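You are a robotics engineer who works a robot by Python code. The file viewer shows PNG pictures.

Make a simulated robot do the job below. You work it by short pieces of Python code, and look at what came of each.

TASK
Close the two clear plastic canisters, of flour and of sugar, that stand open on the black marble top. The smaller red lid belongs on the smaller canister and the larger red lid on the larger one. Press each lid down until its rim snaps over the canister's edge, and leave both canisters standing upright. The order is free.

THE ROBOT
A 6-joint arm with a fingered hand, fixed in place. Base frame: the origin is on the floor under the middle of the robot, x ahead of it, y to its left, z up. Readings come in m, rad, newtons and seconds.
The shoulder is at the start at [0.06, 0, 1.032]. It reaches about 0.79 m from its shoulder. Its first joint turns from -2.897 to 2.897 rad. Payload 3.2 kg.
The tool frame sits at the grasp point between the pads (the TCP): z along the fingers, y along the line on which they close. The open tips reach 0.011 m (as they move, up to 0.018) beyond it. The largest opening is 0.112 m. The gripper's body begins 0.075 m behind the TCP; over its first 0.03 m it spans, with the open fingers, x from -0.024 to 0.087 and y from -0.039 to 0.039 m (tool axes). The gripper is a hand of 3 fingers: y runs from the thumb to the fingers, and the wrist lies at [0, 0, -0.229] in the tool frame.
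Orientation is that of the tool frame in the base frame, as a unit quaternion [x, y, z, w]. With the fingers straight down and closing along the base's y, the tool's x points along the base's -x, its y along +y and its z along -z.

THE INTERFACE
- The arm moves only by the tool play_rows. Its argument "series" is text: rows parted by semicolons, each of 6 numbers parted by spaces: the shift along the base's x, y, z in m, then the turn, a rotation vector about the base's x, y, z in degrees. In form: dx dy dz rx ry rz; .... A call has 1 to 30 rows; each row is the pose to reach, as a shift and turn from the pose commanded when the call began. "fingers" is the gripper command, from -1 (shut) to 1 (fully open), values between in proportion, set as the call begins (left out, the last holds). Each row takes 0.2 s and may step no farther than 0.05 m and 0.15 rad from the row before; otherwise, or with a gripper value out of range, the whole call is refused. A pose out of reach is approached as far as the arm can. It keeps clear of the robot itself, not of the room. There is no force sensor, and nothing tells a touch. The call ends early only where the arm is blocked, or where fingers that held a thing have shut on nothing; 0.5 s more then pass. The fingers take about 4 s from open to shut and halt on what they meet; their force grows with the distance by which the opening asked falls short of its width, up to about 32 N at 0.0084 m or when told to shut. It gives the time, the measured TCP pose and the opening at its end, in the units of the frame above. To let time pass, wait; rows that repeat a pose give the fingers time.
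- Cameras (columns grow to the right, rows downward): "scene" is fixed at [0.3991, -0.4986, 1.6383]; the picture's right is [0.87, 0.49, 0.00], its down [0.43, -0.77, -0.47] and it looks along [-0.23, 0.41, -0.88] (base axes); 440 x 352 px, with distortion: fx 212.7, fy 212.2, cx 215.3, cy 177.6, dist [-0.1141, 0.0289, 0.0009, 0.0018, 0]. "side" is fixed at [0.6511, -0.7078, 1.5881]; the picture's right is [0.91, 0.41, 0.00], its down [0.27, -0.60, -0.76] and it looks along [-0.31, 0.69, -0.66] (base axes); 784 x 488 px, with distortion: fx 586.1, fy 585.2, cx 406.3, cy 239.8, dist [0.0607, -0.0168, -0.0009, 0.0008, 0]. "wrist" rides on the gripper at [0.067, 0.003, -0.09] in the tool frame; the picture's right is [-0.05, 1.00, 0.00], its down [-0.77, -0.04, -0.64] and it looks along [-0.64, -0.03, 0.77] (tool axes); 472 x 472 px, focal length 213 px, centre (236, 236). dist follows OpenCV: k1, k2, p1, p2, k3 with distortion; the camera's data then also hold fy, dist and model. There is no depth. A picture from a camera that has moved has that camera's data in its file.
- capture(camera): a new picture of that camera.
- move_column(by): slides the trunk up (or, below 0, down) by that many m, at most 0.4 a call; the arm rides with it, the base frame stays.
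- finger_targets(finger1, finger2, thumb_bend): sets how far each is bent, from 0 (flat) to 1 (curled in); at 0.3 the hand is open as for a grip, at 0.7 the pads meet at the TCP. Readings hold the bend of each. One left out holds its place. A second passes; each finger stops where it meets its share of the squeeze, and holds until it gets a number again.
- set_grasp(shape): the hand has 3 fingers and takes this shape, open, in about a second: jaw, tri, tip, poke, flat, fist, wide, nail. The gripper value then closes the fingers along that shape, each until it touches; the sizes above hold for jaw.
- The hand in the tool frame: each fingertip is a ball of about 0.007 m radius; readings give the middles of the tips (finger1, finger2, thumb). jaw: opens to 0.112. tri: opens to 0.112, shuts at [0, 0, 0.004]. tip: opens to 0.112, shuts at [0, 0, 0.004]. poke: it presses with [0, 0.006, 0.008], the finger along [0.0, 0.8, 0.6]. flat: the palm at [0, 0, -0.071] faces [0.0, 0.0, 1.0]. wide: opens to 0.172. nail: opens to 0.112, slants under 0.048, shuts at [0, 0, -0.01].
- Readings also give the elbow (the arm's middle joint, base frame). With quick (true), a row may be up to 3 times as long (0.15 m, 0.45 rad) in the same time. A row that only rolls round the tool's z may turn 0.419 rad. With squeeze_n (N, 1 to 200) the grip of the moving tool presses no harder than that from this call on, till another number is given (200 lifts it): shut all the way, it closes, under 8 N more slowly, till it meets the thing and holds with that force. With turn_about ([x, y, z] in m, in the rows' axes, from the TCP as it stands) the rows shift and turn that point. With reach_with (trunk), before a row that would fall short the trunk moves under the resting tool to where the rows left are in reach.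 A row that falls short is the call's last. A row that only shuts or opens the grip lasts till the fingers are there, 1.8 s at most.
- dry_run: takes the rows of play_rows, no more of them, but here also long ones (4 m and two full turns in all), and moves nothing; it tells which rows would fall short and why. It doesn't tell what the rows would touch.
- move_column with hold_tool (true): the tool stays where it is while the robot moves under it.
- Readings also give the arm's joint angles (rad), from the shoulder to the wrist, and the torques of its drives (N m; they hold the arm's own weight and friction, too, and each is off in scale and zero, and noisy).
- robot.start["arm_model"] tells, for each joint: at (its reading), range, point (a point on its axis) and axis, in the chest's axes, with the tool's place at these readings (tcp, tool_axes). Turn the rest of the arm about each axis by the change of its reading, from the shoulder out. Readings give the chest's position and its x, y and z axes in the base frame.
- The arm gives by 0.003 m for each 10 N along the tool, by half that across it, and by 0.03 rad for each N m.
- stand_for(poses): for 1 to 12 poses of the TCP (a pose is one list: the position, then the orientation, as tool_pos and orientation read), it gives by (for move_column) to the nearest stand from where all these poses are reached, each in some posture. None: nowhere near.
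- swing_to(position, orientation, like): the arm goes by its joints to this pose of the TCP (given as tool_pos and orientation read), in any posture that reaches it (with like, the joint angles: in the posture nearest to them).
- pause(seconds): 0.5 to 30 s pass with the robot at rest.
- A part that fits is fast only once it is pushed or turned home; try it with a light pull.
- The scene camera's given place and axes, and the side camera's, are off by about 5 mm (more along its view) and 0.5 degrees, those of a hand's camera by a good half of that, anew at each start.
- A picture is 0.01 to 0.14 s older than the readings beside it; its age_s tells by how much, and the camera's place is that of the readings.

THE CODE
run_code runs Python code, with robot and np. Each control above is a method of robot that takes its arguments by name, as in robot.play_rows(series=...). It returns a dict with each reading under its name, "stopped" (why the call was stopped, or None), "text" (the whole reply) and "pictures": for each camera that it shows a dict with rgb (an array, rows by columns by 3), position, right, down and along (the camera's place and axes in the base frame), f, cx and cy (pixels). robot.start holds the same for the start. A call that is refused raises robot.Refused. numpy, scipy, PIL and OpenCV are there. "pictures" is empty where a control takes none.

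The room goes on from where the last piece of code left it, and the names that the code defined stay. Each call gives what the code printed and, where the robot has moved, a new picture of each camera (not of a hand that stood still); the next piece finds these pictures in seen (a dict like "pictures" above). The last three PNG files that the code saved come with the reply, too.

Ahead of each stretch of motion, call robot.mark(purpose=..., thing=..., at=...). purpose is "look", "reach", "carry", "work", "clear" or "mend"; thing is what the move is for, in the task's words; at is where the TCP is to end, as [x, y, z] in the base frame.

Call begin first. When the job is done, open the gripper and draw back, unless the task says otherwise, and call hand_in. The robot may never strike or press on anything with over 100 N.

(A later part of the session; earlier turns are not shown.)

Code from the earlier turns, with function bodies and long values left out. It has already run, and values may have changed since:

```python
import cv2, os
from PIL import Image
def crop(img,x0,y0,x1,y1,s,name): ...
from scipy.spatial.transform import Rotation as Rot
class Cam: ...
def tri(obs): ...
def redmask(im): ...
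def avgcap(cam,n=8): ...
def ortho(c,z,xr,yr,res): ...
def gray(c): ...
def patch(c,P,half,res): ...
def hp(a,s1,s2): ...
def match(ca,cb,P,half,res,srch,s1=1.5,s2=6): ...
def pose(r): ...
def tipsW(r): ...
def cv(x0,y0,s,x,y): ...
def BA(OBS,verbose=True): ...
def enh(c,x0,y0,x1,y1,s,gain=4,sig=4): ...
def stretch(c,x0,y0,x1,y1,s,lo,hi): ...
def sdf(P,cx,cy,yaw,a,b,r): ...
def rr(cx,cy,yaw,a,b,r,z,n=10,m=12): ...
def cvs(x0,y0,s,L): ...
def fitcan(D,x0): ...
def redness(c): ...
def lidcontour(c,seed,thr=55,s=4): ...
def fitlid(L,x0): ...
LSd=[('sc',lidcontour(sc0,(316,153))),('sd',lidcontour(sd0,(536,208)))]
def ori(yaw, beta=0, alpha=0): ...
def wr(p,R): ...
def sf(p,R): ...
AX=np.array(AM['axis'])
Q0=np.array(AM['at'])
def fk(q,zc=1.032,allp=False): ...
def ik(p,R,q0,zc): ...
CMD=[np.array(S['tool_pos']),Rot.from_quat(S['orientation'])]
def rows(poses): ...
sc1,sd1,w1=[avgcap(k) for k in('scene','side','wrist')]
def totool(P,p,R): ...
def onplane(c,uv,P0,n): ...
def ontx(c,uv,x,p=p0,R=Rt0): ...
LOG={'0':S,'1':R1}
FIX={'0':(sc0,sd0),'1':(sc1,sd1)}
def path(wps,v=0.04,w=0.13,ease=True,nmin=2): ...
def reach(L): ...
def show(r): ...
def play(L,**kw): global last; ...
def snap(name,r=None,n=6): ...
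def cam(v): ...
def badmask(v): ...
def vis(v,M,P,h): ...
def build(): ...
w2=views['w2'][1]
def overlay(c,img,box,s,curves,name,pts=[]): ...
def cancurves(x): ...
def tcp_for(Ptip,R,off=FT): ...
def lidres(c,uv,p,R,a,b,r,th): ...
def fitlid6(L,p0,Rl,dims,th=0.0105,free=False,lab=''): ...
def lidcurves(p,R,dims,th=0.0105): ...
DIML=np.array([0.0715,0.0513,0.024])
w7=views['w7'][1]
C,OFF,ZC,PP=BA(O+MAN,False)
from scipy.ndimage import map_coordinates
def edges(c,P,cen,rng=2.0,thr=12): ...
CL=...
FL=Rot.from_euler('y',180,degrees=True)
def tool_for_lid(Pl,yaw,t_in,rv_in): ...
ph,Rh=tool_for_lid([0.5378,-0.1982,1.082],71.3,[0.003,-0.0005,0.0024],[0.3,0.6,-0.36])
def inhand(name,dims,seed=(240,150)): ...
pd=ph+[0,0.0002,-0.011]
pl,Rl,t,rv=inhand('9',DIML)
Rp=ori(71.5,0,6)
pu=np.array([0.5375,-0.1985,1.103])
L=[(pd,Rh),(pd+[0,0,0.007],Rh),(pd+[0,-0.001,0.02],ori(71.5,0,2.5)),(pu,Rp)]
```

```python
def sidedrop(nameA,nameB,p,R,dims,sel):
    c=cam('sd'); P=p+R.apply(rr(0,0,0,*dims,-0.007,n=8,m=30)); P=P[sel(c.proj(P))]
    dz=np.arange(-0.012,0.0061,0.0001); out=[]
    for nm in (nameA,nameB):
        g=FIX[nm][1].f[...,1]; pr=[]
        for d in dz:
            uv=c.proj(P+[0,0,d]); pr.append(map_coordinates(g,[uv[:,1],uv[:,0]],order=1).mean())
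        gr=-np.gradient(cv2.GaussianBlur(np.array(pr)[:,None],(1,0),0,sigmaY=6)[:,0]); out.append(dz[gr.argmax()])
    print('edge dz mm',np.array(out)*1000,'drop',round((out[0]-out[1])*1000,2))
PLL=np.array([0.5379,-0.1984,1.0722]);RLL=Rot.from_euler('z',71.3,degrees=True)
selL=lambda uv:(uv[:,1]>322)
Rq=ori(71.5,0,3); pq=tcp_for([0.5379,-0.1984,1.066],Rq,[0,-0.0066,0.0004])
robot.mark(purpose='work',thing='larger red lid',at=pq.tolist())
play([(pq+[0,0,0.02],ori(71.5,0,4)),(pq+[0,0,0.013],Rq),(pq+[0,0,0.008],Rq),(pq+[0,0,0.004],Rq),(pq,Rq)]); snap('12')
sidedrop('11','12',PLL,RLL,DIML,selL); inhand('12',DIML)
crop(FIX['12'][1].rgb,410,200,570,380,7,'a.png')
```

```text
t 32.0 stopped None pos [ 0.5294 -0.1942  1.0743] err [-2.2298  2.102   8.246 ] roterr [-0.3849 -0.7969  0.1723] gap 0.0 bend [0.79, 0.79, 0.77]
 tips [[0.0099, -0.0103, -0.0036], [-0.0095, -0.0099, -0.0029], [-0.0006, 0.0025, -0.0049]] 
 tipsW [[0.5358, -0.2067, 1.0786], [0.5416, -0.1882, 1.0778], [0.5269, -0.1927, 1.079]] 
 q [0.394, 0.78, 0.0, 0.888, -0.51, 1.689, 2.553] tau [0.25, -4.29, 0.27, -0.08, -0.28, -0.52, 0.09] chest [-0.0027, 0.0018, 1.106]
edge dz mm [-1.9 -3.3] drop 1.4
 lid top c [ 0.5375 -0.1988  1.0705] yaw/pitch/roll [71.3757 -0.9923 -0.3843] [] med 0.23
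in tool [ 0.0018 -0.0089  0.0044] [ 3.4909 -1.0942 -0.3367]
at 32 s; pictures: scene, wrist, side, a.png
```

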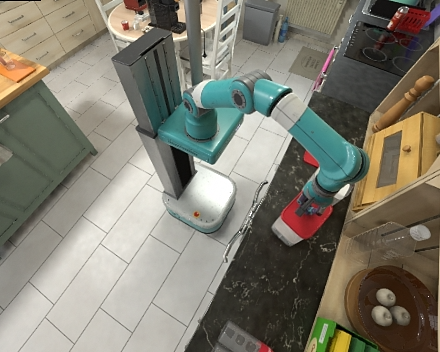

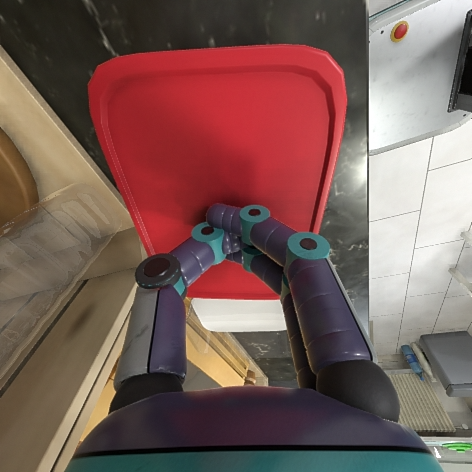

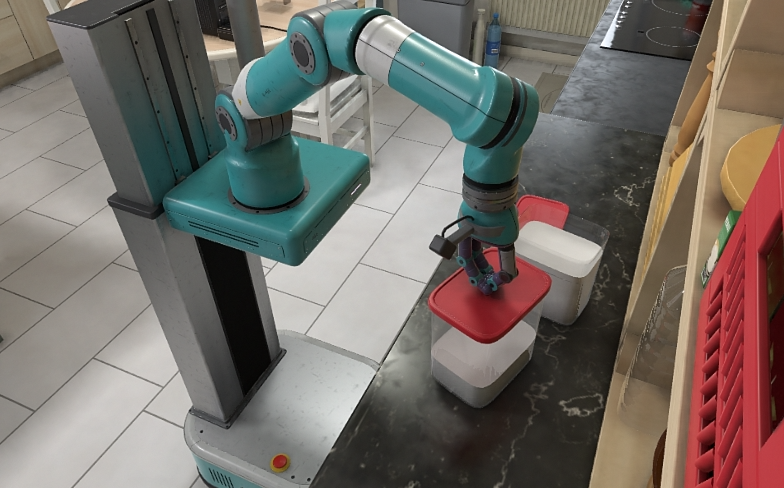

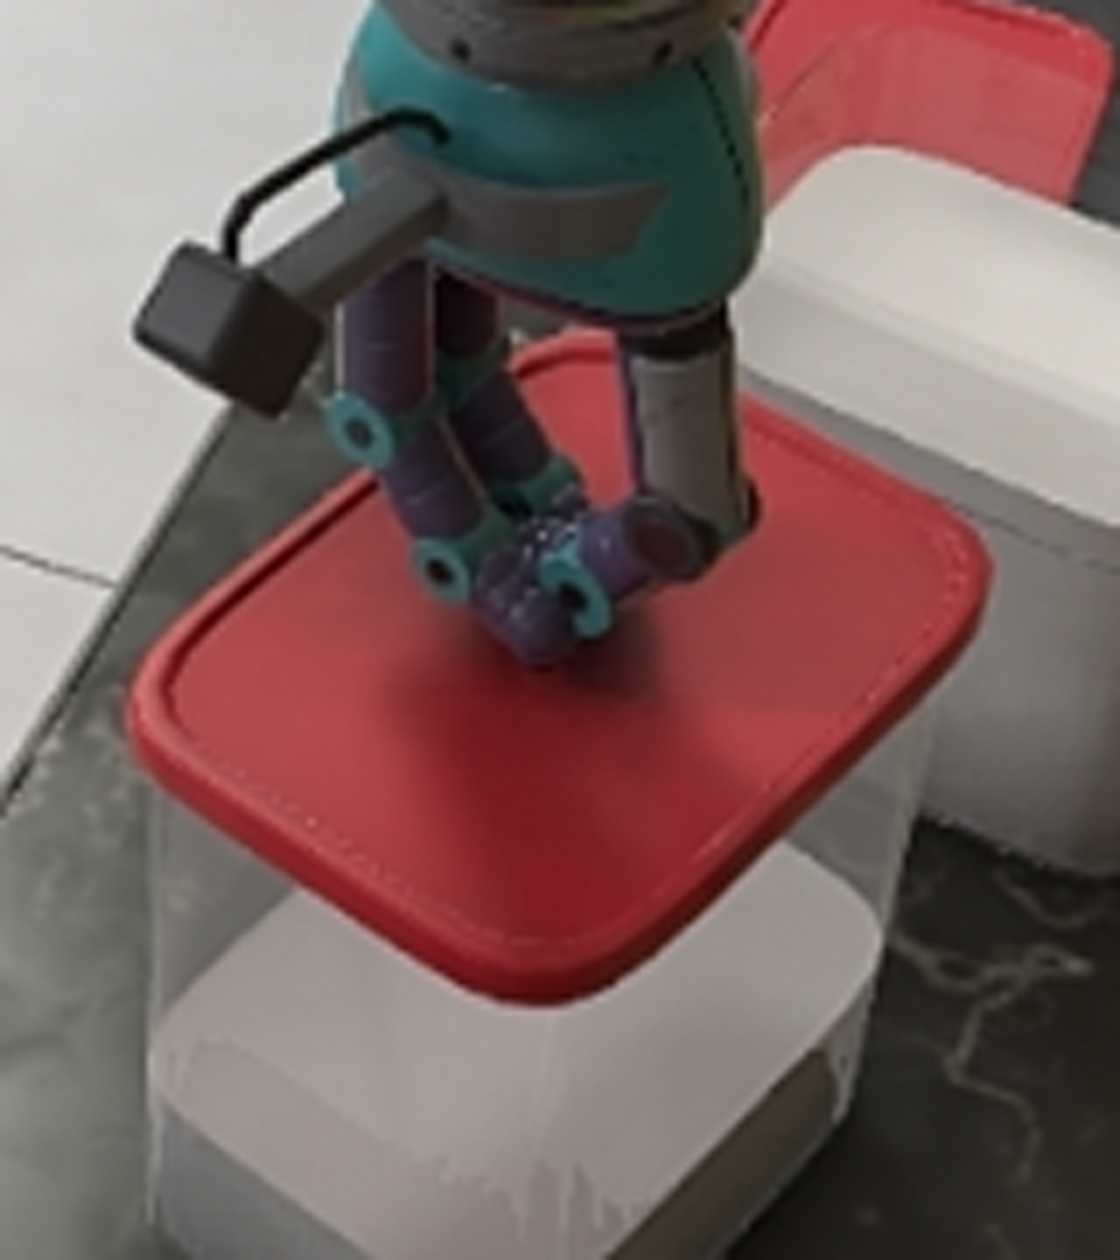

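```python
pq2=pq+[0,0,-0.009]
robot.mark(purpose='work',thing='larger red lid',at=pq2.tolist())
play([(pq+[0,0,-0.003],Rq),(pq+[0,0,-0.006],Rq),(pq2,Rq)]); snap('13')
sidedrop('11','13',PLL,RLL,DIML,selL); inhand('13',DIML)
crop(FIX['13'][1].rgb,410,200,570,380,7,'a.png')
```

```text
t 33.1 stopped None pos [ 0.53   -0.1948  1.0741] err [-1.6298  1.502  17.046 ] roterr [-0.6912 -1.1544  0.2606] gap 0.0 bend [0.78, 0.78, 0.82]
 tips [[0.0096, -0.0083, -0.0026], [-0.0091, -0.0081, -0.0021], [-0.0007, 0.0053, -0.0043]] 
 tipsW [[0.5347, -0.2064, 1.0774], [0.5404, -0.1886, 1.0768], [0.5249, -0.1924, 1.078]] 
 q [0.393, 0.784, 0.0, 0.883, -0.51, 1.684, 2.557] tau [-0.11, 9.95, 0.12, 8.81, -0.16, 1.57, 0.05] chest [-0.0032, 0.002, 1.1062]
edge dz mm [-1.9 -2.9] drop 1.0
 lid top c [ 0.5369 -0.1979  1.0712] yaw/pitch/roll [71.5223 -0.969  -0.7034] [] med 0.23
in tool [ 0.0008 -0.0073  0.0035] [ 3.6084 -1.2498 -0.2899]
at 33 s; pictures: scene, wrist, side, a.png
```

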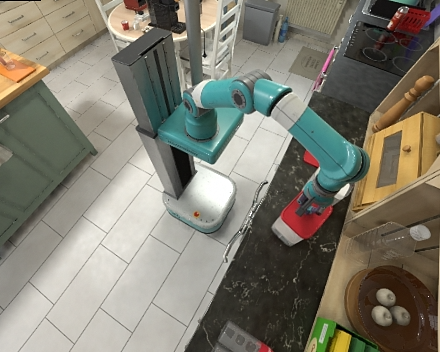

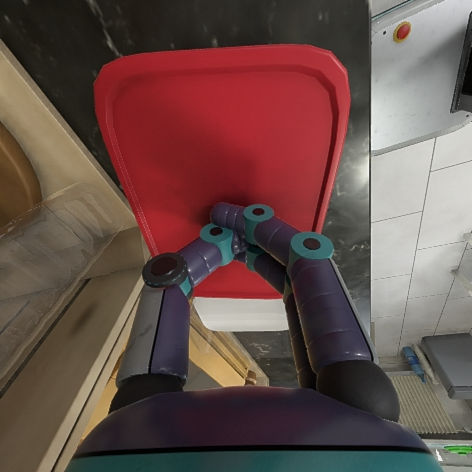

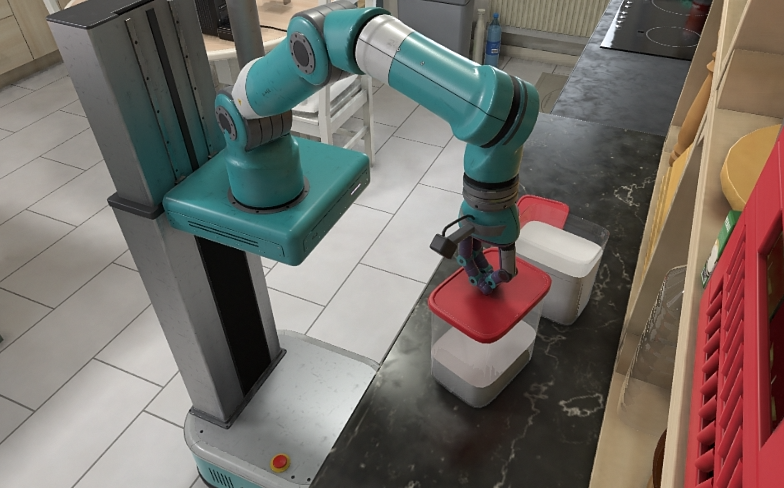

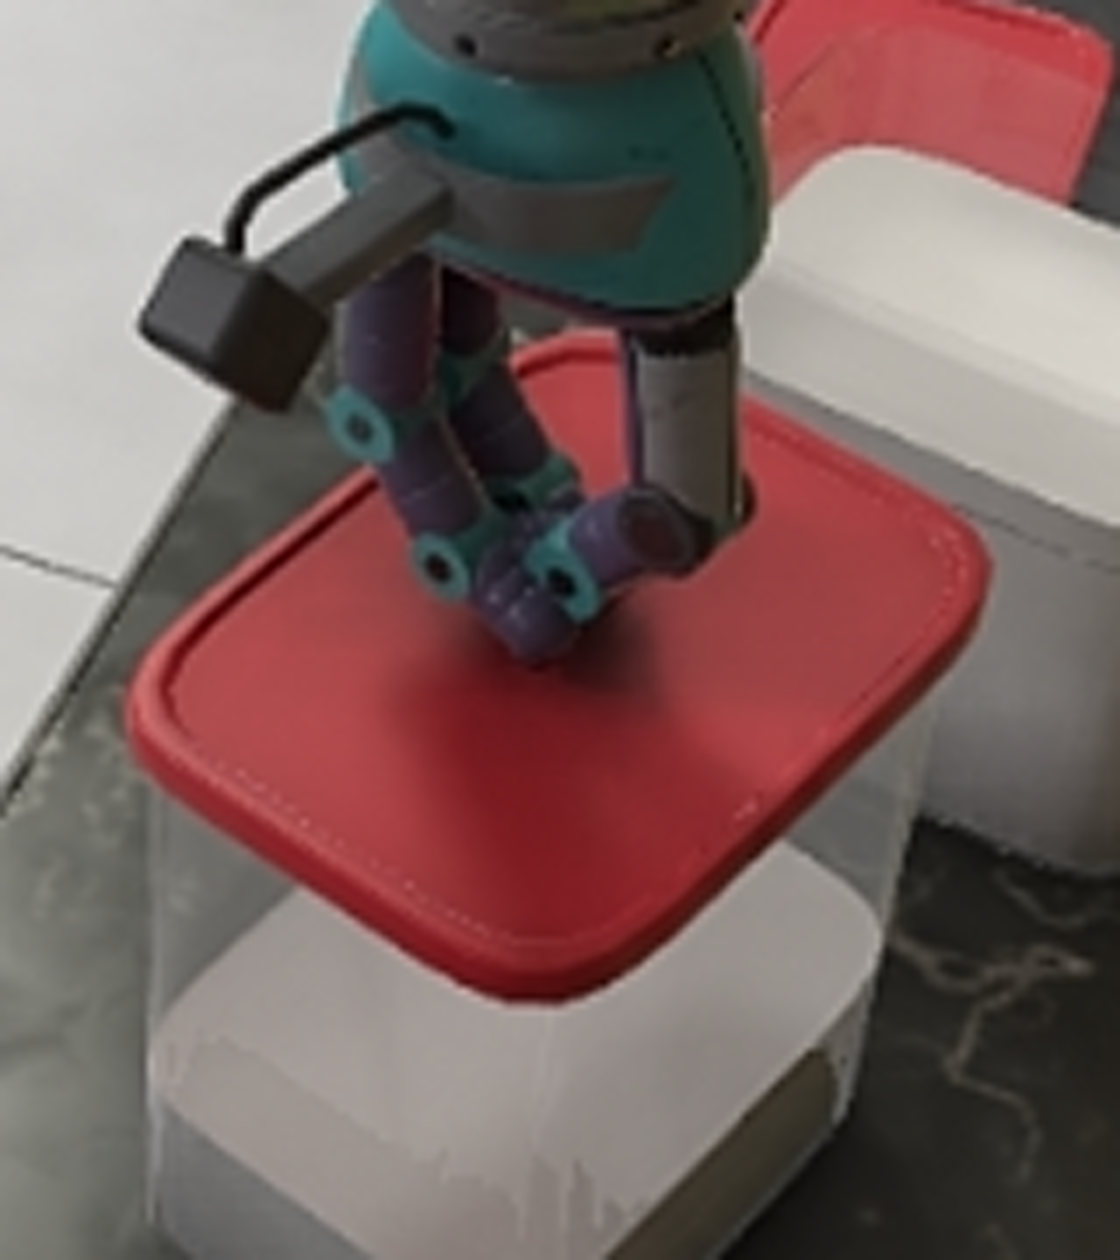

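```python
robot.mark(purpose='clear',thing='larger red lid',at=[0.537,-0.198,1.098])
play([(pq+[0,0,0.004],Rq),(pq+[0,0,0.02],ori(71.4,0,4))])
pu=np.array([0.5375,-0.1984,1.098]);p1=CMD[0].copy()
play([(p1+(pu-p1)*s,ori(71.4,0,4-1.5*s)) for s in (0.35,0.6,0.75,0.85,0.92,0.97,1)],fingers=0.42); snap('14')
sidedrop('11','14',PLL,RLL,DIML,selL); inhand('14',DIML);
```

```text
t 34.0 stopped None pos [ 0.5311 -0.1962  1.0856] err [-0.5298  0.102  -0.454 ] roterr [0.0059 0.0548 0.0217] gap 0.0 bend [0.75, 0.75, 0.86]
 tips [[0.0096, -0.0031, 0.0021], [-0.0101, -0.0039, 0.0014], [-0.0005, 0.0043, -0.0008]] 
 tipsW [[0.5311, -0.2063, 1.0837], [0.5381, -0.1879, 1.0845], [0.5271, -0.1943, 1.0861]] 
 q [0.394, 0.782, 0.0, 0.834, -0.538, 1.752, 2.531] tau [-0.34, -13.01, 0.14, -4.14, -0.15, -0.1, 0.1] chest [0.0007, 0.001, 1.1068]
t 35.8 stopped None pos [ 0.5357 -0.2     1.0989] err [-1.8 -1.6  0.9] roterr [ 0.0854  0.0221 -0.0432] gap 0.1172 bend [0.25, 0.25, 0.26]
 tips [[0.0104, 0.0662, 0.0018], [-0.0099, 0.067, 0.0023], [-0.0004, -0.0692, 0.0013]] 
 tipsW [[0.4698, -0.1887, 1.0943], [0.4755, -0.1692, 1.0937], [0.6014, -0.2217, 1.1006]] 
 q [0.396, 0.878, 0.0, 0.604, -0.646, 1.976, 2.421] tau [-0.12, -13.7, 0.19, -3.81, -0.06, -0.14, 0.1] chest [0.0011, 0.0009, 1.1072]
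edge dz mm [-1.9 -3.2] drop 1.3
 lid top c [ 0.5372 -0.1979  1.0723] yaw/pitch/roll [71.4492 -0.     -0.3416] [] med 0.17
in tool [-0.0025  0.0004  0.0267] [2.1103 0.0716 0.0942]
at 36 s; pictures: scene, wrist, side
```

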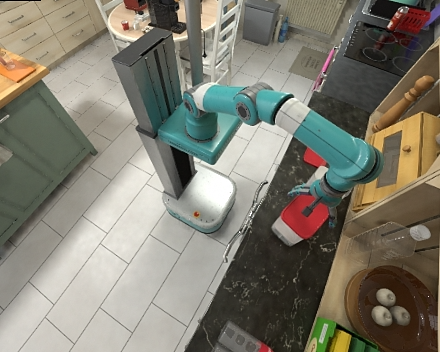

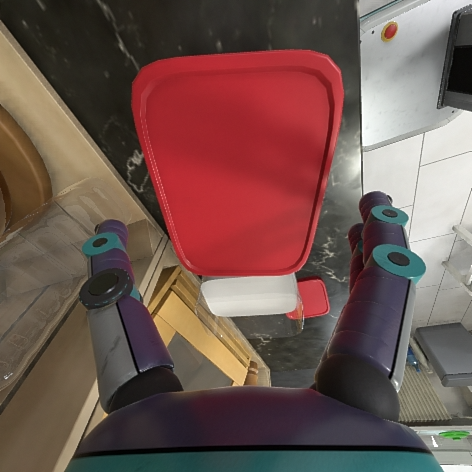

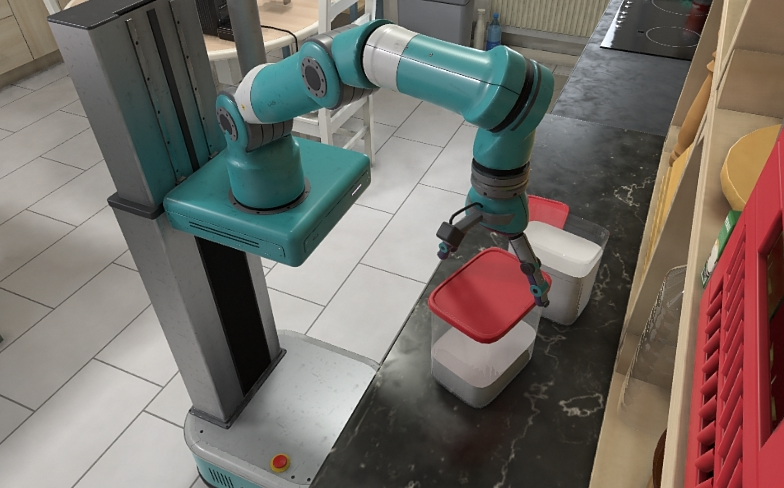

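```python
Rc=ori(71.4,0,-0.2); pc=np.array([0.5382,-0.1980,1.0718])
robot.mark(purpose='reach',thing='larger red lid',at=pc.tolist())
play([(pc+[0,0,0.017],ori(71.4,0,1)),(pc+[0,0,0.006],Rc),(pc,Rc)])
play([(pc,Rc)],fingers=-1,squeeze_n=9); snap('15')
robot.mark(purpose='work',thing='larger red lid',at=(pc+[0,0,0.006]).tolist())
play([(pc+[0,0,0.003],Rc),(pc+[0,0,0.006],Rc)]); snap('16')
sidedrop('15','16',PLL,RLL,DIML,selL); inhand('15',DIML); inhand('16',DIML)
def shift(a,b,box,k=1):
    x0,y0,x1,y1=box; A=gray(FIX[a][k])[y0:y1,x0:x1];B=gray(FIX[b][k])[y0:y1,x0:x1]
    _,W=cv2.findTransformECC(A,B,np.eye(2,3,dtype=np.float32),cv2.MOTION_TRANSLATION); return W[:,2]
print('canister base px shift',shift('15','16',(440,368,520,415)),shift('0','15',(440,368,520,415)))
a=np.hstack([cv2.resize(FIX[n][1].rgb[230:420,415:565],None,fx=4,fy=4,interpolation=cv2.INTER_CUBIC) for n in('15','16')]);Image.fromarray(a).save('a.png')
```

```text
t 36.8 stopped None pos [ 0.5372 -0.1988  1.0714] err [-1.  -0.8 -0.4] roterr [-0.2239 -0.1633 -0.0445] gap 0.1172 bend [0.25, 0.25, 0.26]
 tips [[0.0104, 0.0662, 0.0018], [-0.0099, 0.067, 0.0023], [-0.0004, -0.0692, 0.0013]] 
 tipsW [[0.4711, -0.1875, 1.0696], [0.4769, -0.168, 1.069], [0.6029, -0.2205, 1.0701]] 
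 q [0.393, 0.93, 0.0, 0.604, -0.644, 1.963, 2.431] tau [0.02, -14.12, 0.18, -3.89, 0.0, -0.13, 0.09] chest [0.001, 0.0009, 1.1072]
t 38.3 stopped None pos [ 0.5371 -0.1989  1.0715] err [-1.1 -0.9 -0.3] roterr [-0.2907 -0.0702 -0.0444] gap 0.1033 bend [0.34, 0.34, 0.33]
 tips [[0.0101, 0.0575, 0.005], [-0.0104, 0.0568, 0.0047], [-0.0003, -0.0587, 0.0046]] 
 tipsW [[0.4794, -0.1901, 1.0666], [0.4866, -0.1709, 1.0668], [0.5928, -0.2174, 1.0669]] 
 q [0.393, 0.929, 0.0, 0.606, -0.644, 1.96, 2.433] tau [-0.18, -14.26, 0.33, -4.14, -0.07, -0.26, 0.1] chest [0.0009, 0.0009, 1.1072]
t 39.1 stopped None pos [ 0.5377 -0.1993  1.0759] err [-0.5 -1.3 -1.9] roterr [-0.2905 -0.0704  0.0487] gap 0.1034 bend [0.34, 0.34, 0.33]
 tips [[0.0101, 0.0575, 0.005], [-0.0104, 0.0568, 0.0047], [-0.0003, -0.0587, 0.0046]] 
 tipsW [[0.48, -0.1906, 1.071], [0.4872, -0.1714, 1.0712], [0.5934, -0.2177, 1.0713]] 
 q [0.393, 0.937, 0.0, 0.567, -0.668, 2.005, 2.407] tau [-0.12, -15.39, 0.2, -5.24, -0.17, -0.02, 0.01] chest [0.0012, 0.0008, 1.1071]
edge dz mm [-3.3  0.8] drop -4.1
 lid top c [ 0.5376 -0.1994  1.072 ] yaw/pitch/roll [71.3211 -0.2854  0.3544] [] med 0.25
in tool [ 0.0003 -0.0006 -0.0005] [ 0.3138 -0.5386 -0.0323]
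 lid top c [ 0.5368 -0.1991  1.075 ] yaw/pitch/roll [71.4295 -0.2777  0.9407] [] med 0.26
in tool [0.0001 0.0009 0.0009] [ 0.8999 -0.5307 -0.0143]
canister base px shift [-0.5978 -2.0728] [-0.5519  0.3299]
at 39 s; pictures: scene, wrist, side, a.png
```

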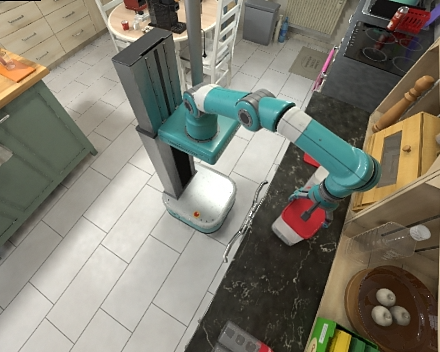

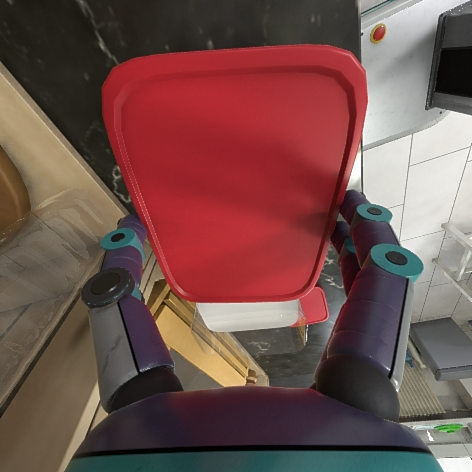

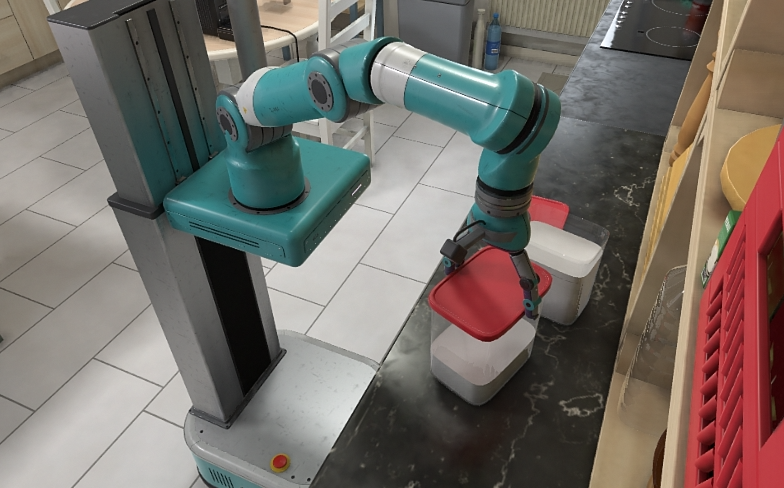

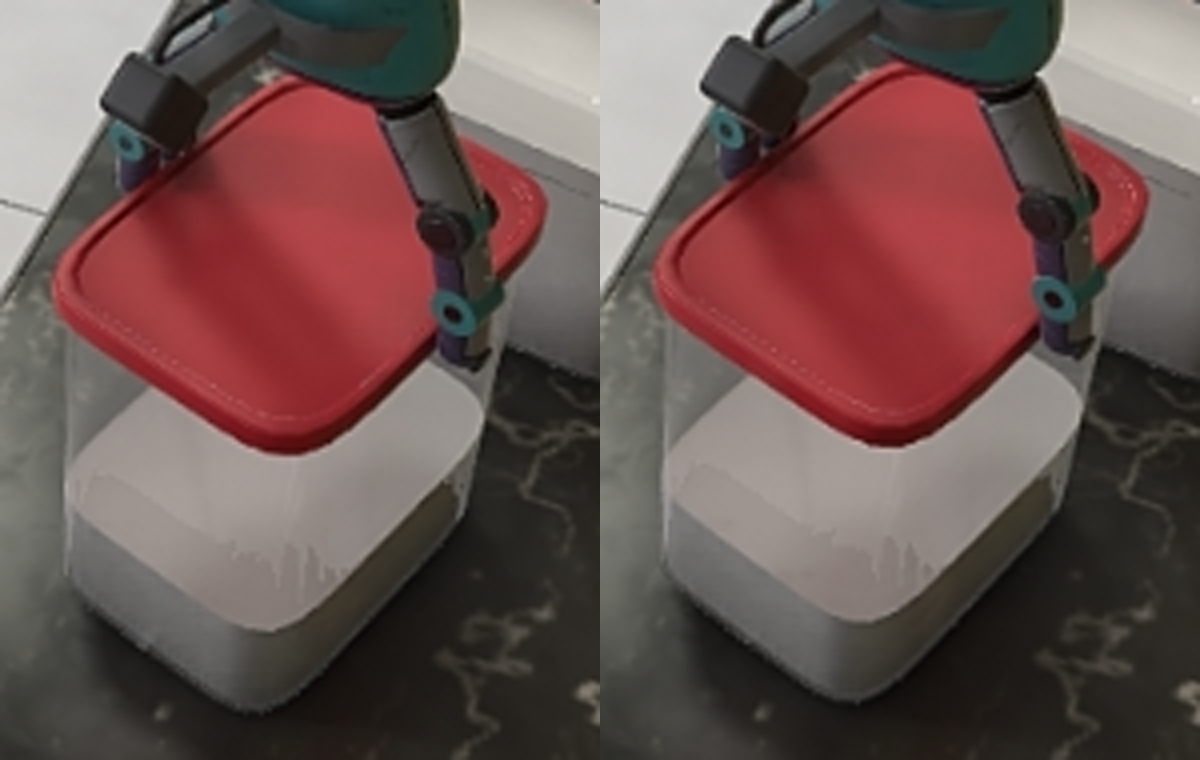

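```python
def axis6(q,zc=1.1068):
    R=np.eye(3)
    for j in (0,1,3,4): R=R@Rot.from_rotvec(AX[j]/np.linalg.norm(AX[j])*(q[j]-Q0[j])).as_matrix()
    p,Rt,pts=fk(q,zc,True); return pts[4],R@AX[5]
def disc(c,a,r):
    u=np.cross(a,[0,0,1]);u/=np.linalg.norm(u);v=np.cross(a,u);t=np.linspace(0,2*np.pi,60);return c+r*(np.outer(np.cos(t),u)+np.outer(np.sin(t),v))
W,a=axis6(last['joint angles']);print(W,a)
ds=[disc(W-a*d,a,0.042) for d in (0.05,0.07,0.09)]
ys=np.linspace(-0.5,0.4,120)
ln=[np.c_[np.full(120,0.705),ys,np.full(120,z)] for z in (1.1,1.2,1.3,1.4)]
overlay(C['sd'],FIX['16'][1].rgb,(400,0,784,488),3,ds+ln,'a.png')
overlay(C['sc'],FIX['16'][0].rgb,(290,40,440,352),4,ds+ln,'b.png')
overlay(C['w1'],w1.rgb,(100,270,472,472),3,ln,'c.png')
for off,b in((0.012,-3),(0.015,-3),(0.015,-4)):
  for z in (1.062,1.08):
    R=ori(-11.75,b);p=np.array([0.5871-off*0.979,-0.0347+off*0.204,z]);q,e=ik(p,R,last['joint angles'],1.1068);W,a=axis6(q)
    print(off,b,z,q,round(e,4),round(reach([(p,R)]),4),disc(W-a*0.07,a,0.042).max(0))
LS=fitlid(LSd+[('w2',lidcontour(w2,(335,297))),('w7',lidcontour(w7,(257,328)))],[0.529,0.141,1.57,.065,.046,.02,.934])
```

```text
[ 0.5375 -0.198   1.3059] [ 0.7544  0.4231 -0.5017]
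0.012 -3 1.062 [ 0.1442  1.1907  0.      0.0349 -1.2835  2.8623  3.002 ] 0.1152 0.5371 [ 0.5481 -0.0429  1.3815]
0.012 -3 1.08 [ 0.1409  1.1603  0.      0.0349 -1.2913  2.8623  3.002 ] 0.1127 0.5435 [ 0.54   -0.0399  1.3964]
0.015 -3 1.062 [ 0.1439  1.191   0.      0.0349 -1.2835  2.8623  3.002 ] 0.1146 0.5343 [ 0.5482 -0.0428  1.3813]
0.015 -3 1.08 [ 0.1406  1.1604  0.      0.0349 -1.2912  2.8623  3.002 ] 0.1121 0.5408 [ 0.5401 -0.0397  1.3964]
0.015 -4 1.062 [ 0.1451  1.1887  0.      0.0349 -1.2807  2.8623  3.002 ] 0.1158 0.5305 [ 0.5475 -0.0434  1.3824]
0.015 -4 1.08 [ 0.1418  1.1581  0.      0.0349 -1.2885  2.8623  3.002 ] 0.1132 0.537 [ 0.5393 -0.0403  1.3975]
lid c [0.5299 0.1406] yaw 90.4759945998904 [0.0612 0.0464 0.0206 0.9343] med 1.0752734655426113
at 39 s; pictures: a.png, b.png, c.png
```

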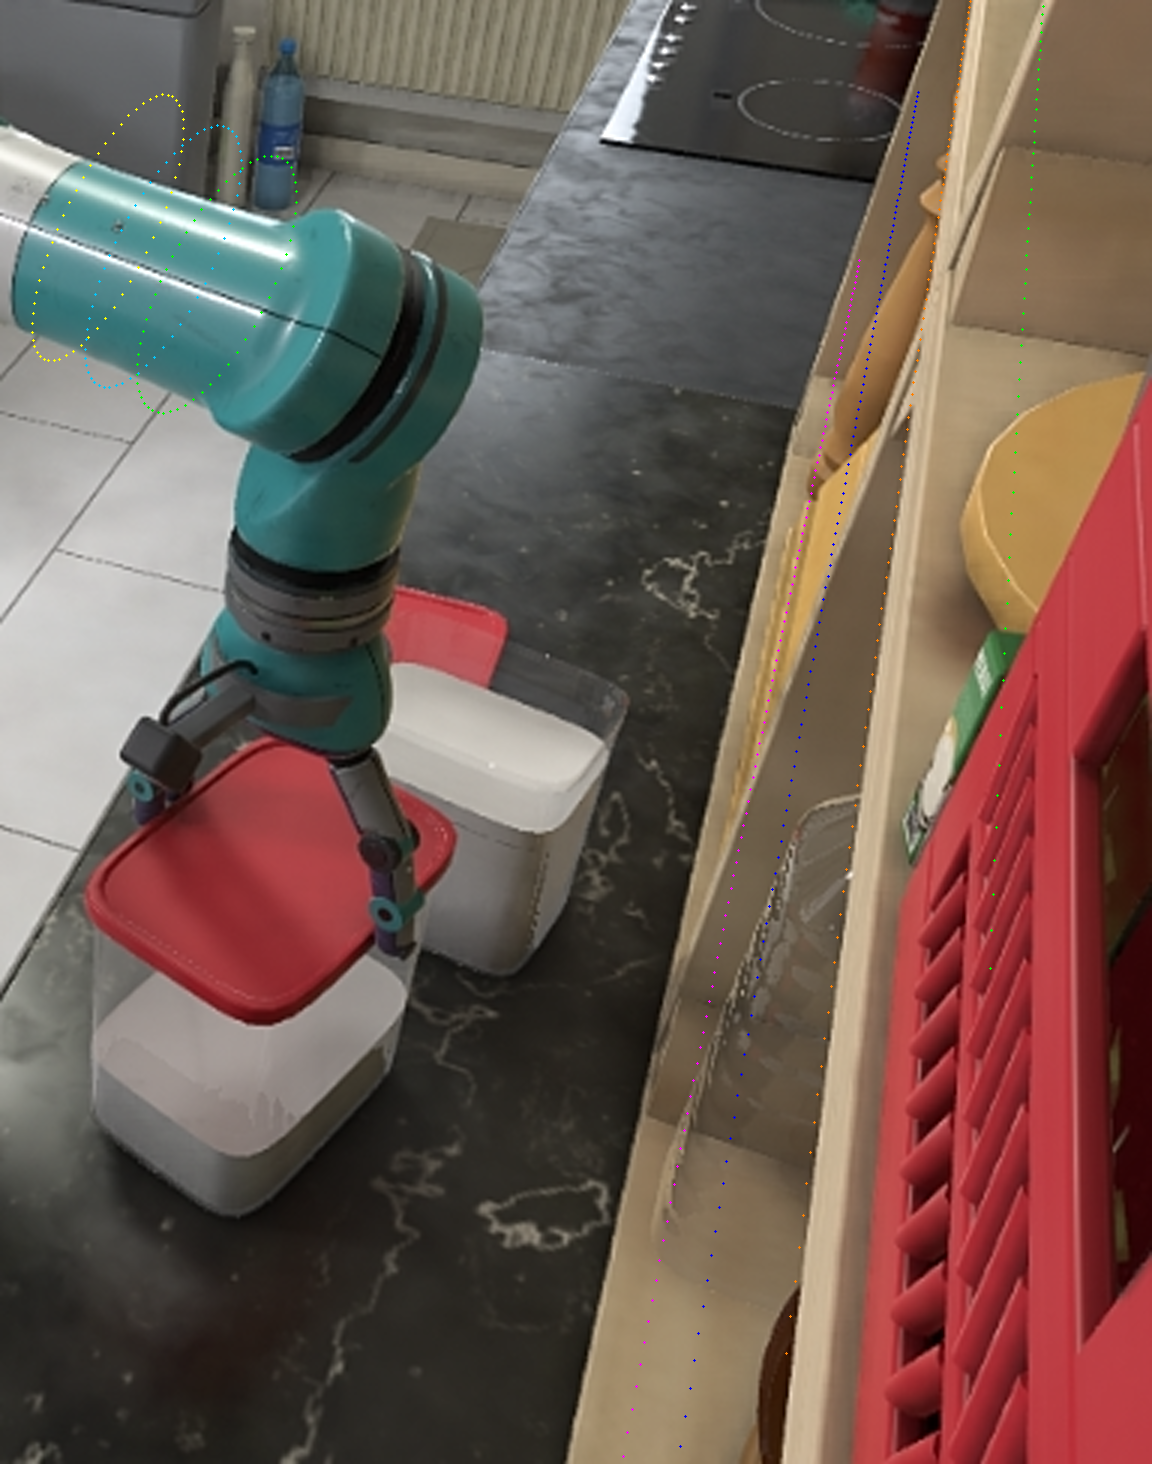

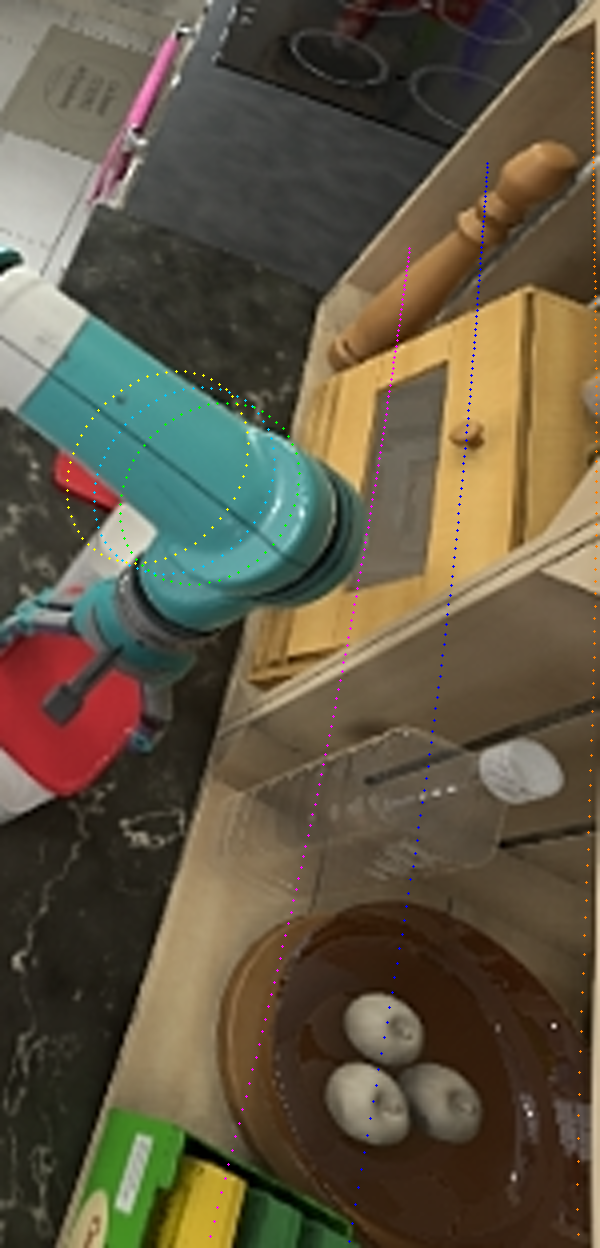

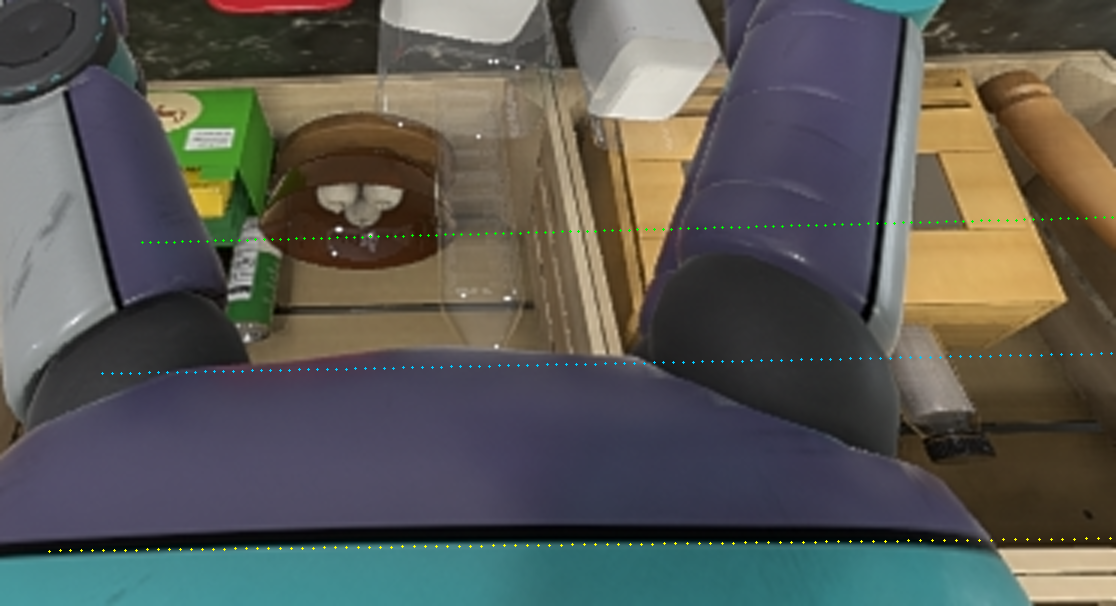

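```python
q=last['joint angles']
for p,R in (([0.529,0.153,0.99],ori(90.3,3)),([0.529,0.153,0.936],ori(90.3,3)),([0.5753,-0.0322,1.08],ori(168.25,3))):
    print(ik(np.array(p),R,q,1.1068),reach([(p,R)]))
robot.mark(purpose='work',thing='larger red lid',at=pc.tolist())
play([(pc+[0,0,0.002],Rc),(pc+[0,0,-0.0005],Rc)])
robot.mark(purpose='clear',thing='larger red lid',at=[0.535,-0.196,1.10])
play([(CMD[0].copy(),Rc),(pc+[0,0,0.008],Rc),(pc+[-0.001,0,0.02],ori(71.6,0,2)),(np.array([0.535,-0.196,1.104]),ori(72,0,4.5))],fingers=0.42); snap('17')
print('base shift',shift('15','17',(440,368,520,415))); sidedrop('15','17',PLL,RLL,DIML,selL)
pa=np.array([0.529,0.152,0.985]);Ra=ori(90.3,3)
L=path([([0.52,-0.10,1.115],ori(78,1,5)),([0.515,0.06,1.11],ori(87,2,3)),([0.525,0.14,1.06],ori(90,3,1)),(pa,Ra)])
robot.mark(purpose='reach',thing='smaller red lid',at=pa.tolist())
print(len(L),reach(L)); play(L,fingers=0.3); snap('18');
```

```text
(array([-0.3258,  0.8652,  0.    ,  1.0365, -0.4777,  1.5248,  3.002 ]), np.float64(0.008825729872962563)) 0.5096153955931562
(array([-0.3107,  0.9577,  0.    ,  1.0613, -0.4057,  1.4004,  3.002 ]), np.float64(0.017301069189154483)) 0.5005074882277176
(array([ 0.0587,  0.8381,  0.    ,  0.7515, -0.576 ,  1.8126,  1.1493]), np.float64(2.672922659323179e-13)) 0.5434554140742722
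t 39.8 stopped None pos [ 0.5373 -0.1985  1.0723] err [-0.9 -0.5  1. ] roterr [-0.3169 -0.2302 -0.0444] gap 0.1034 bend [0.34, 0.34, 0.33]
 tips [[0.0101, 0.0575, 0.005], [-0.0104, 0.0568, 0.0047], [-0.0003, -0.0587, 0.0046]] 
 tipsW [[0.4796, -0.1897, 1.0672], [0.4868, -0.1705, 1.0674], [0.593, -0.217, 1.0678]] 
 q [0.393, 0.939, 0.0, 0.586, -0.651, 1.976, 2.424] tau [-0.14, -13.85, 0.09, -3.87, 0.01, -0.29, 0.08] chest [0.0005, 0.001, 1.1073]
t 42.1 stopped None pos [ 0.5363 -0.1956  1.1029] err [ 1.3  0.4 -1.1] roterr [ 0.0369 -0.1002  0.0911] gap 0.1205 bend [0.24, 0.24, 0.28]
 tips [[0.0102, 0.068, 0.0015], [-0.0097, 0.0683, 0.0002], [0.0003, -0.0682, 0.001]] 
 tipsW [[0.4688, -0.1845, 1.096], [0.4745, -0.1654, 1.0973], [0.601, -0.2168, 1.1074]] 
 q [0.394, 0.812, 0.0, 0.716, -0.583, 1.862, 2.47] tau [0.17, -12.96, 0.27, -4.36, -0.1, 0.0, 0.02] chest [0.001, 0.001, 1.1071]
base shift [-0.318  -0.1115]
edge dz mm [-3.3 -3.2] drop -0.1
13 0.5378803901773852
NOT RUN would fall short: row 12, 13 (row 12: joint 6 at its end (1 is at the shoulder); short by 0.03 m and 0.0 rad; another posture of the arm reaches the last pose; with reach_with the robot looks for a place from which the rows are in reach)
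fingertips at the last pose, as now bent (base frame): [[0.461, 0.142, 0.984], [0.461, 0.161, 0.983], [0.597, 0.152, 0.984]]
Traceback (most recent call last):
  File "code33", line 13, in <module>
    print(len(L),reach(L)); play(L,fingers=0.3); snap('18');
                            ~~~~^^^^^^^^^^^^^^^
  File "code13", line 27, in play
    if not d.startswith('every row'): print('NOT RUN',d); raise RuntimeError('out of reach')
                                                          ^^^^^^^^^^^^^^^^^^^^^^^^^^^^^^^^^^
RuntimeError: out of reach
at 42 s; pictures: scene, wrist, side
```

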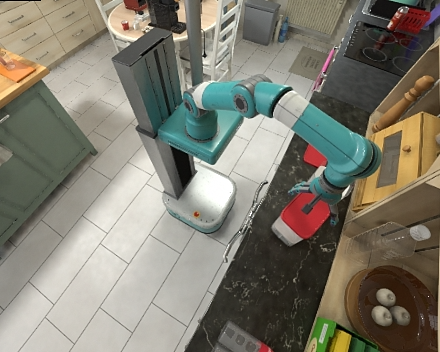

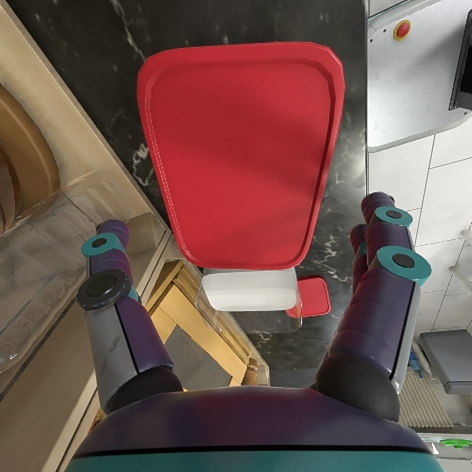

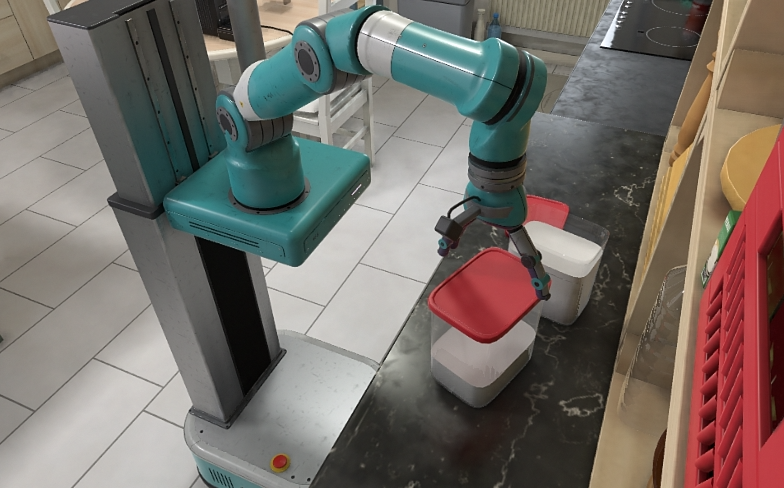

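```python
pa=np.array([0.529,0.152,0.985]);Ra=ori(270.3,-3)
L=path([([0.52,-0.10,1.118],ori(115,2,3)),([0.512,0.02,1.118],ori(170,3,0)),([0.52,0.13,1.085],ori(228,0,-1)),(pa,Ra)],w=0.145)
print(len(L),reach(L))
print(robot.dry_run(series=rows(L[::3]+[(pa,Ra),([0.529,0.152,0.936],Ra),([0.52,0.13,1.09],ori(285,-3)),([0.5753,-0.0322,1.08],ori(348.25,-3)),([0.5753,-0.0322,1.06],ori(348.25,-3))]))['text'])
robot.mark(purpose='reach',thing='smaller red lid',at=pa.tolist())
play(L,fingers=0.27); snap('18');
```

```text
26 0.542125810953571
would fall short: row 9 (row 9: joint 6 at its end (1 is at the shoulder); short by 0.037 m and 3.246 rad; another posture of the arm reaches the last pose; with reach_with the robot looks for a place from which the rows are in reach)
fingertips at the last pose, as now bent (base frame): [[0.579, 0.036, 1.058], [0.599, 0.032, 1.059], [0.562, -0.099, 1.059]]
NOT RUN would fall short: row 23 (row 23: joint 6 at its end (1 is at the shoulder); short by 0.013 m and 3.473 rad; another posture of the arm reaches the last pose; with reach_with the robot looks for a place from which the rows are in reach)
fingertips at the last pose, as now bent (base frame): [[0.597, 0.162, 0.983], [0.597, 0.142, 0.984], [0.461, 0.152, 0.984]]
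Traceback (most recent call last):
  File "code34", line 7, in <module>
    play(L,fingers=0.27); snap('18');
    ~~~~^^^^^^^^^^^^^^^^
  File "code13", line 27, in play
    if not d.startswith('every row'): print('NOT RUN',d); raise RuntimeError('out of reach')
                                                          ^^^^^^^^^^^^^^^^^^^^^^^^^^^^^^^^^^
RuntimeError: out of reach
at 42 s; pictures: scene, wrist, side
```

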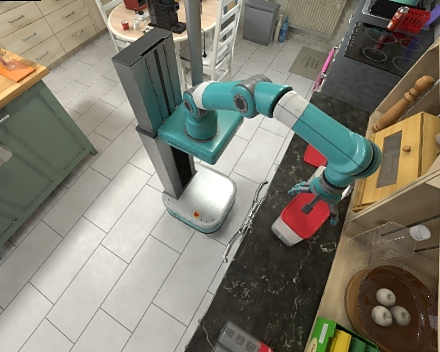

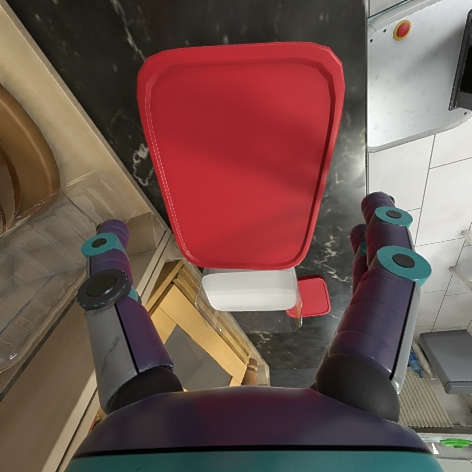

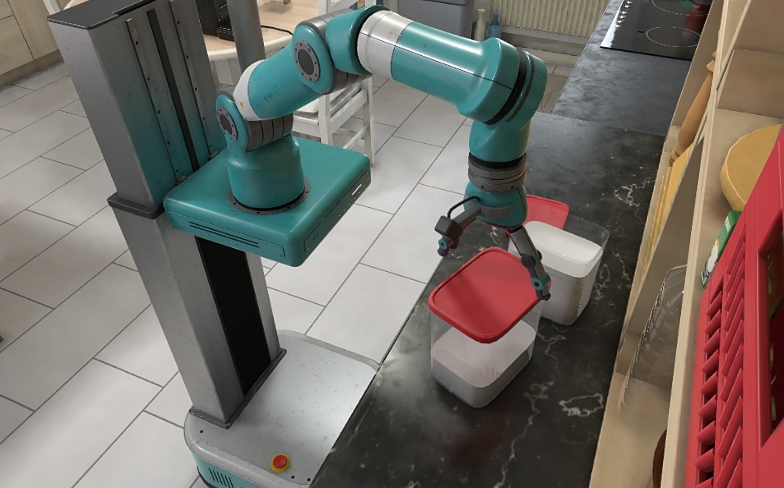

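```python
def rows(poses):
    out=[];prev=np.zeros(3)
    for p,R in poses:
        v=(R*CMD[1].inv()).as_rotvec(degrees=True);n=np.linalg.norm(v)
        if n>90:
            v2=v*(n-360)/n
            if np.linalg.norm(v2-prev)<np.linalg.norm(v-prev): v=v2
        prev=v; out.append(' '.join('%.5f'%x for x in np.r_[np.array(p)-CMD[0],v]))
    return '; '.join(out)
d=robot.dry_run(series=rows(L[::3]+[(pa,Ra),([0.529,0.152,0.936],Ra),([0.52,0.13,1.09],ori(285,-3)),([0.5753,-0.0322,1.08],ori(348.25,-3)),([0.5753,-0.0322,1.06],ori(348.25,-3))]))['text'];print(d)
assert d.startswith('every')
robot.mark(purpose='reach',thing='smaller red lid',at=pa.tolist())
play(L,fingers=0.27); snap('18');
```

```text
would fall short: row 13, 14 (row 13: joint 6 at its end (1 is at the shoulder); short by 0.045 m and 1.379 rad; another posture of the arm reaches the last pose; with reach_with the robot looks for a place from which the rows are in reach)
fingertips at the last pose, as now bent (base frame): [[0.579, 0.036, 1.058], [0.599, 0.032, 1.059], [0.562, -0.099, 1.059]]
Traceback (most recent call last):
  File "code35", line 12, in <module>
    assert d.startswith('every')
           ~~~~~~~~~~~~^^^^^^^^^
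AssertionError
at 42 s; pictures: scene, wrist, side
```

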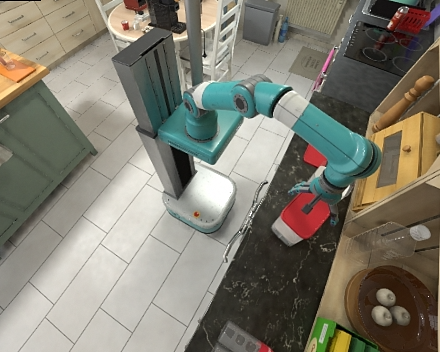

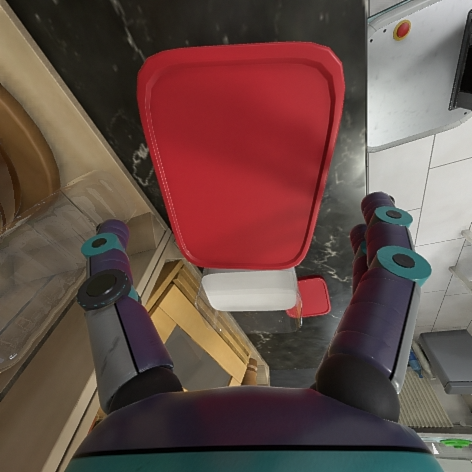

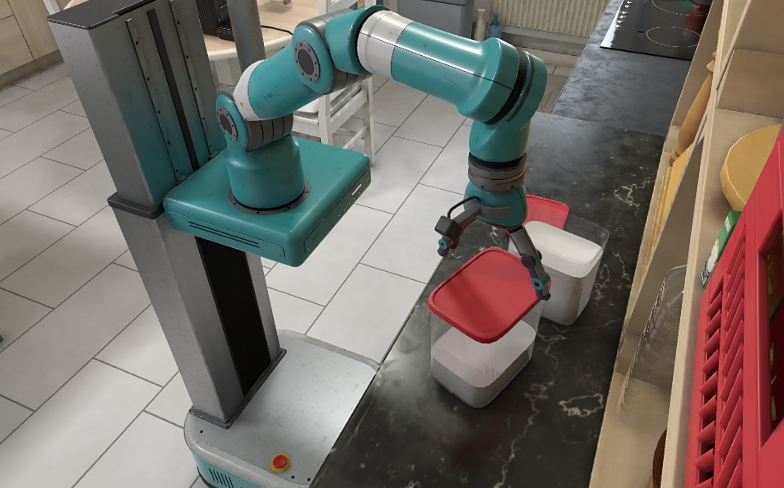

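```python
def rows(poses):
    out=[];prev=np.zeros(3)
    for p,R in poses:
        v=(R*CMD[1].inv()).as_rotvec(degrees=True);n=np.linalg.norm(v)
        if n>1e-3:
            v2=v*(n-360)/n
            if np.linalg.norm(v2-prev)<np.linalg.norm(v-prev): v=v2
        prev=v; out.append(' '.join('%.5f'%x for x in np.r_[np.array(p)-CMD[0],v]))
    return '; '.join(out)
d=robot.dry_run(series=rows(L[::3]+[(pa,Ra),([0.529,0.152,0.936],Ra),([0.52,0.13,1.09],ori(285,-3)),([0.5753,-0.0322,1.08],ori(348.25,-3)),([0.5753,-0.0322,1.06],ori(348.25,-3))]))['text'];print(d)
assert d.startswith('every')
robot.mark(purpose='reach',thing='smaller red lid',at=pa.tolist())
play(L,fingers=0.27); snap('18');
```

```text
every row is in reach
fingertips at the last pose, as now bent (base frame): [[0.579, 0.036, 1.058], [0.599, 0.032, 1.059], [0.562, -0.099, 1.059]]
t 47.8 stopped None pos [0.5279 0.1523 0.985 ] err [-1.1  0.3  0. ] roterr [-0.081   0.0104  0.1052] gap 0.1079 bend [0.31, 0.31, 0.32]
 tips [[0.0106, 0.0602, 0.0043], [-0.0099, 0.0606, 0.0041], [0.0002, -0.0615, 0.0027]] 
 tipsW [[0.588, 0.1631, 0.9801], [0.5886, 0.1426, 0.9814], [0.4664, 0.1519, 0.9823]] 
 q [-0.337, 0.833, 0.0, 1.126, -0.463, 1.422, -0.058] tau [-0.08, -13.6, 0.18, -3.84, -0.06, -0.14, 0.1] chest [0.001, 0.0011, 1.1072]
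at 48 s; pictures: scene, wrist, side
```

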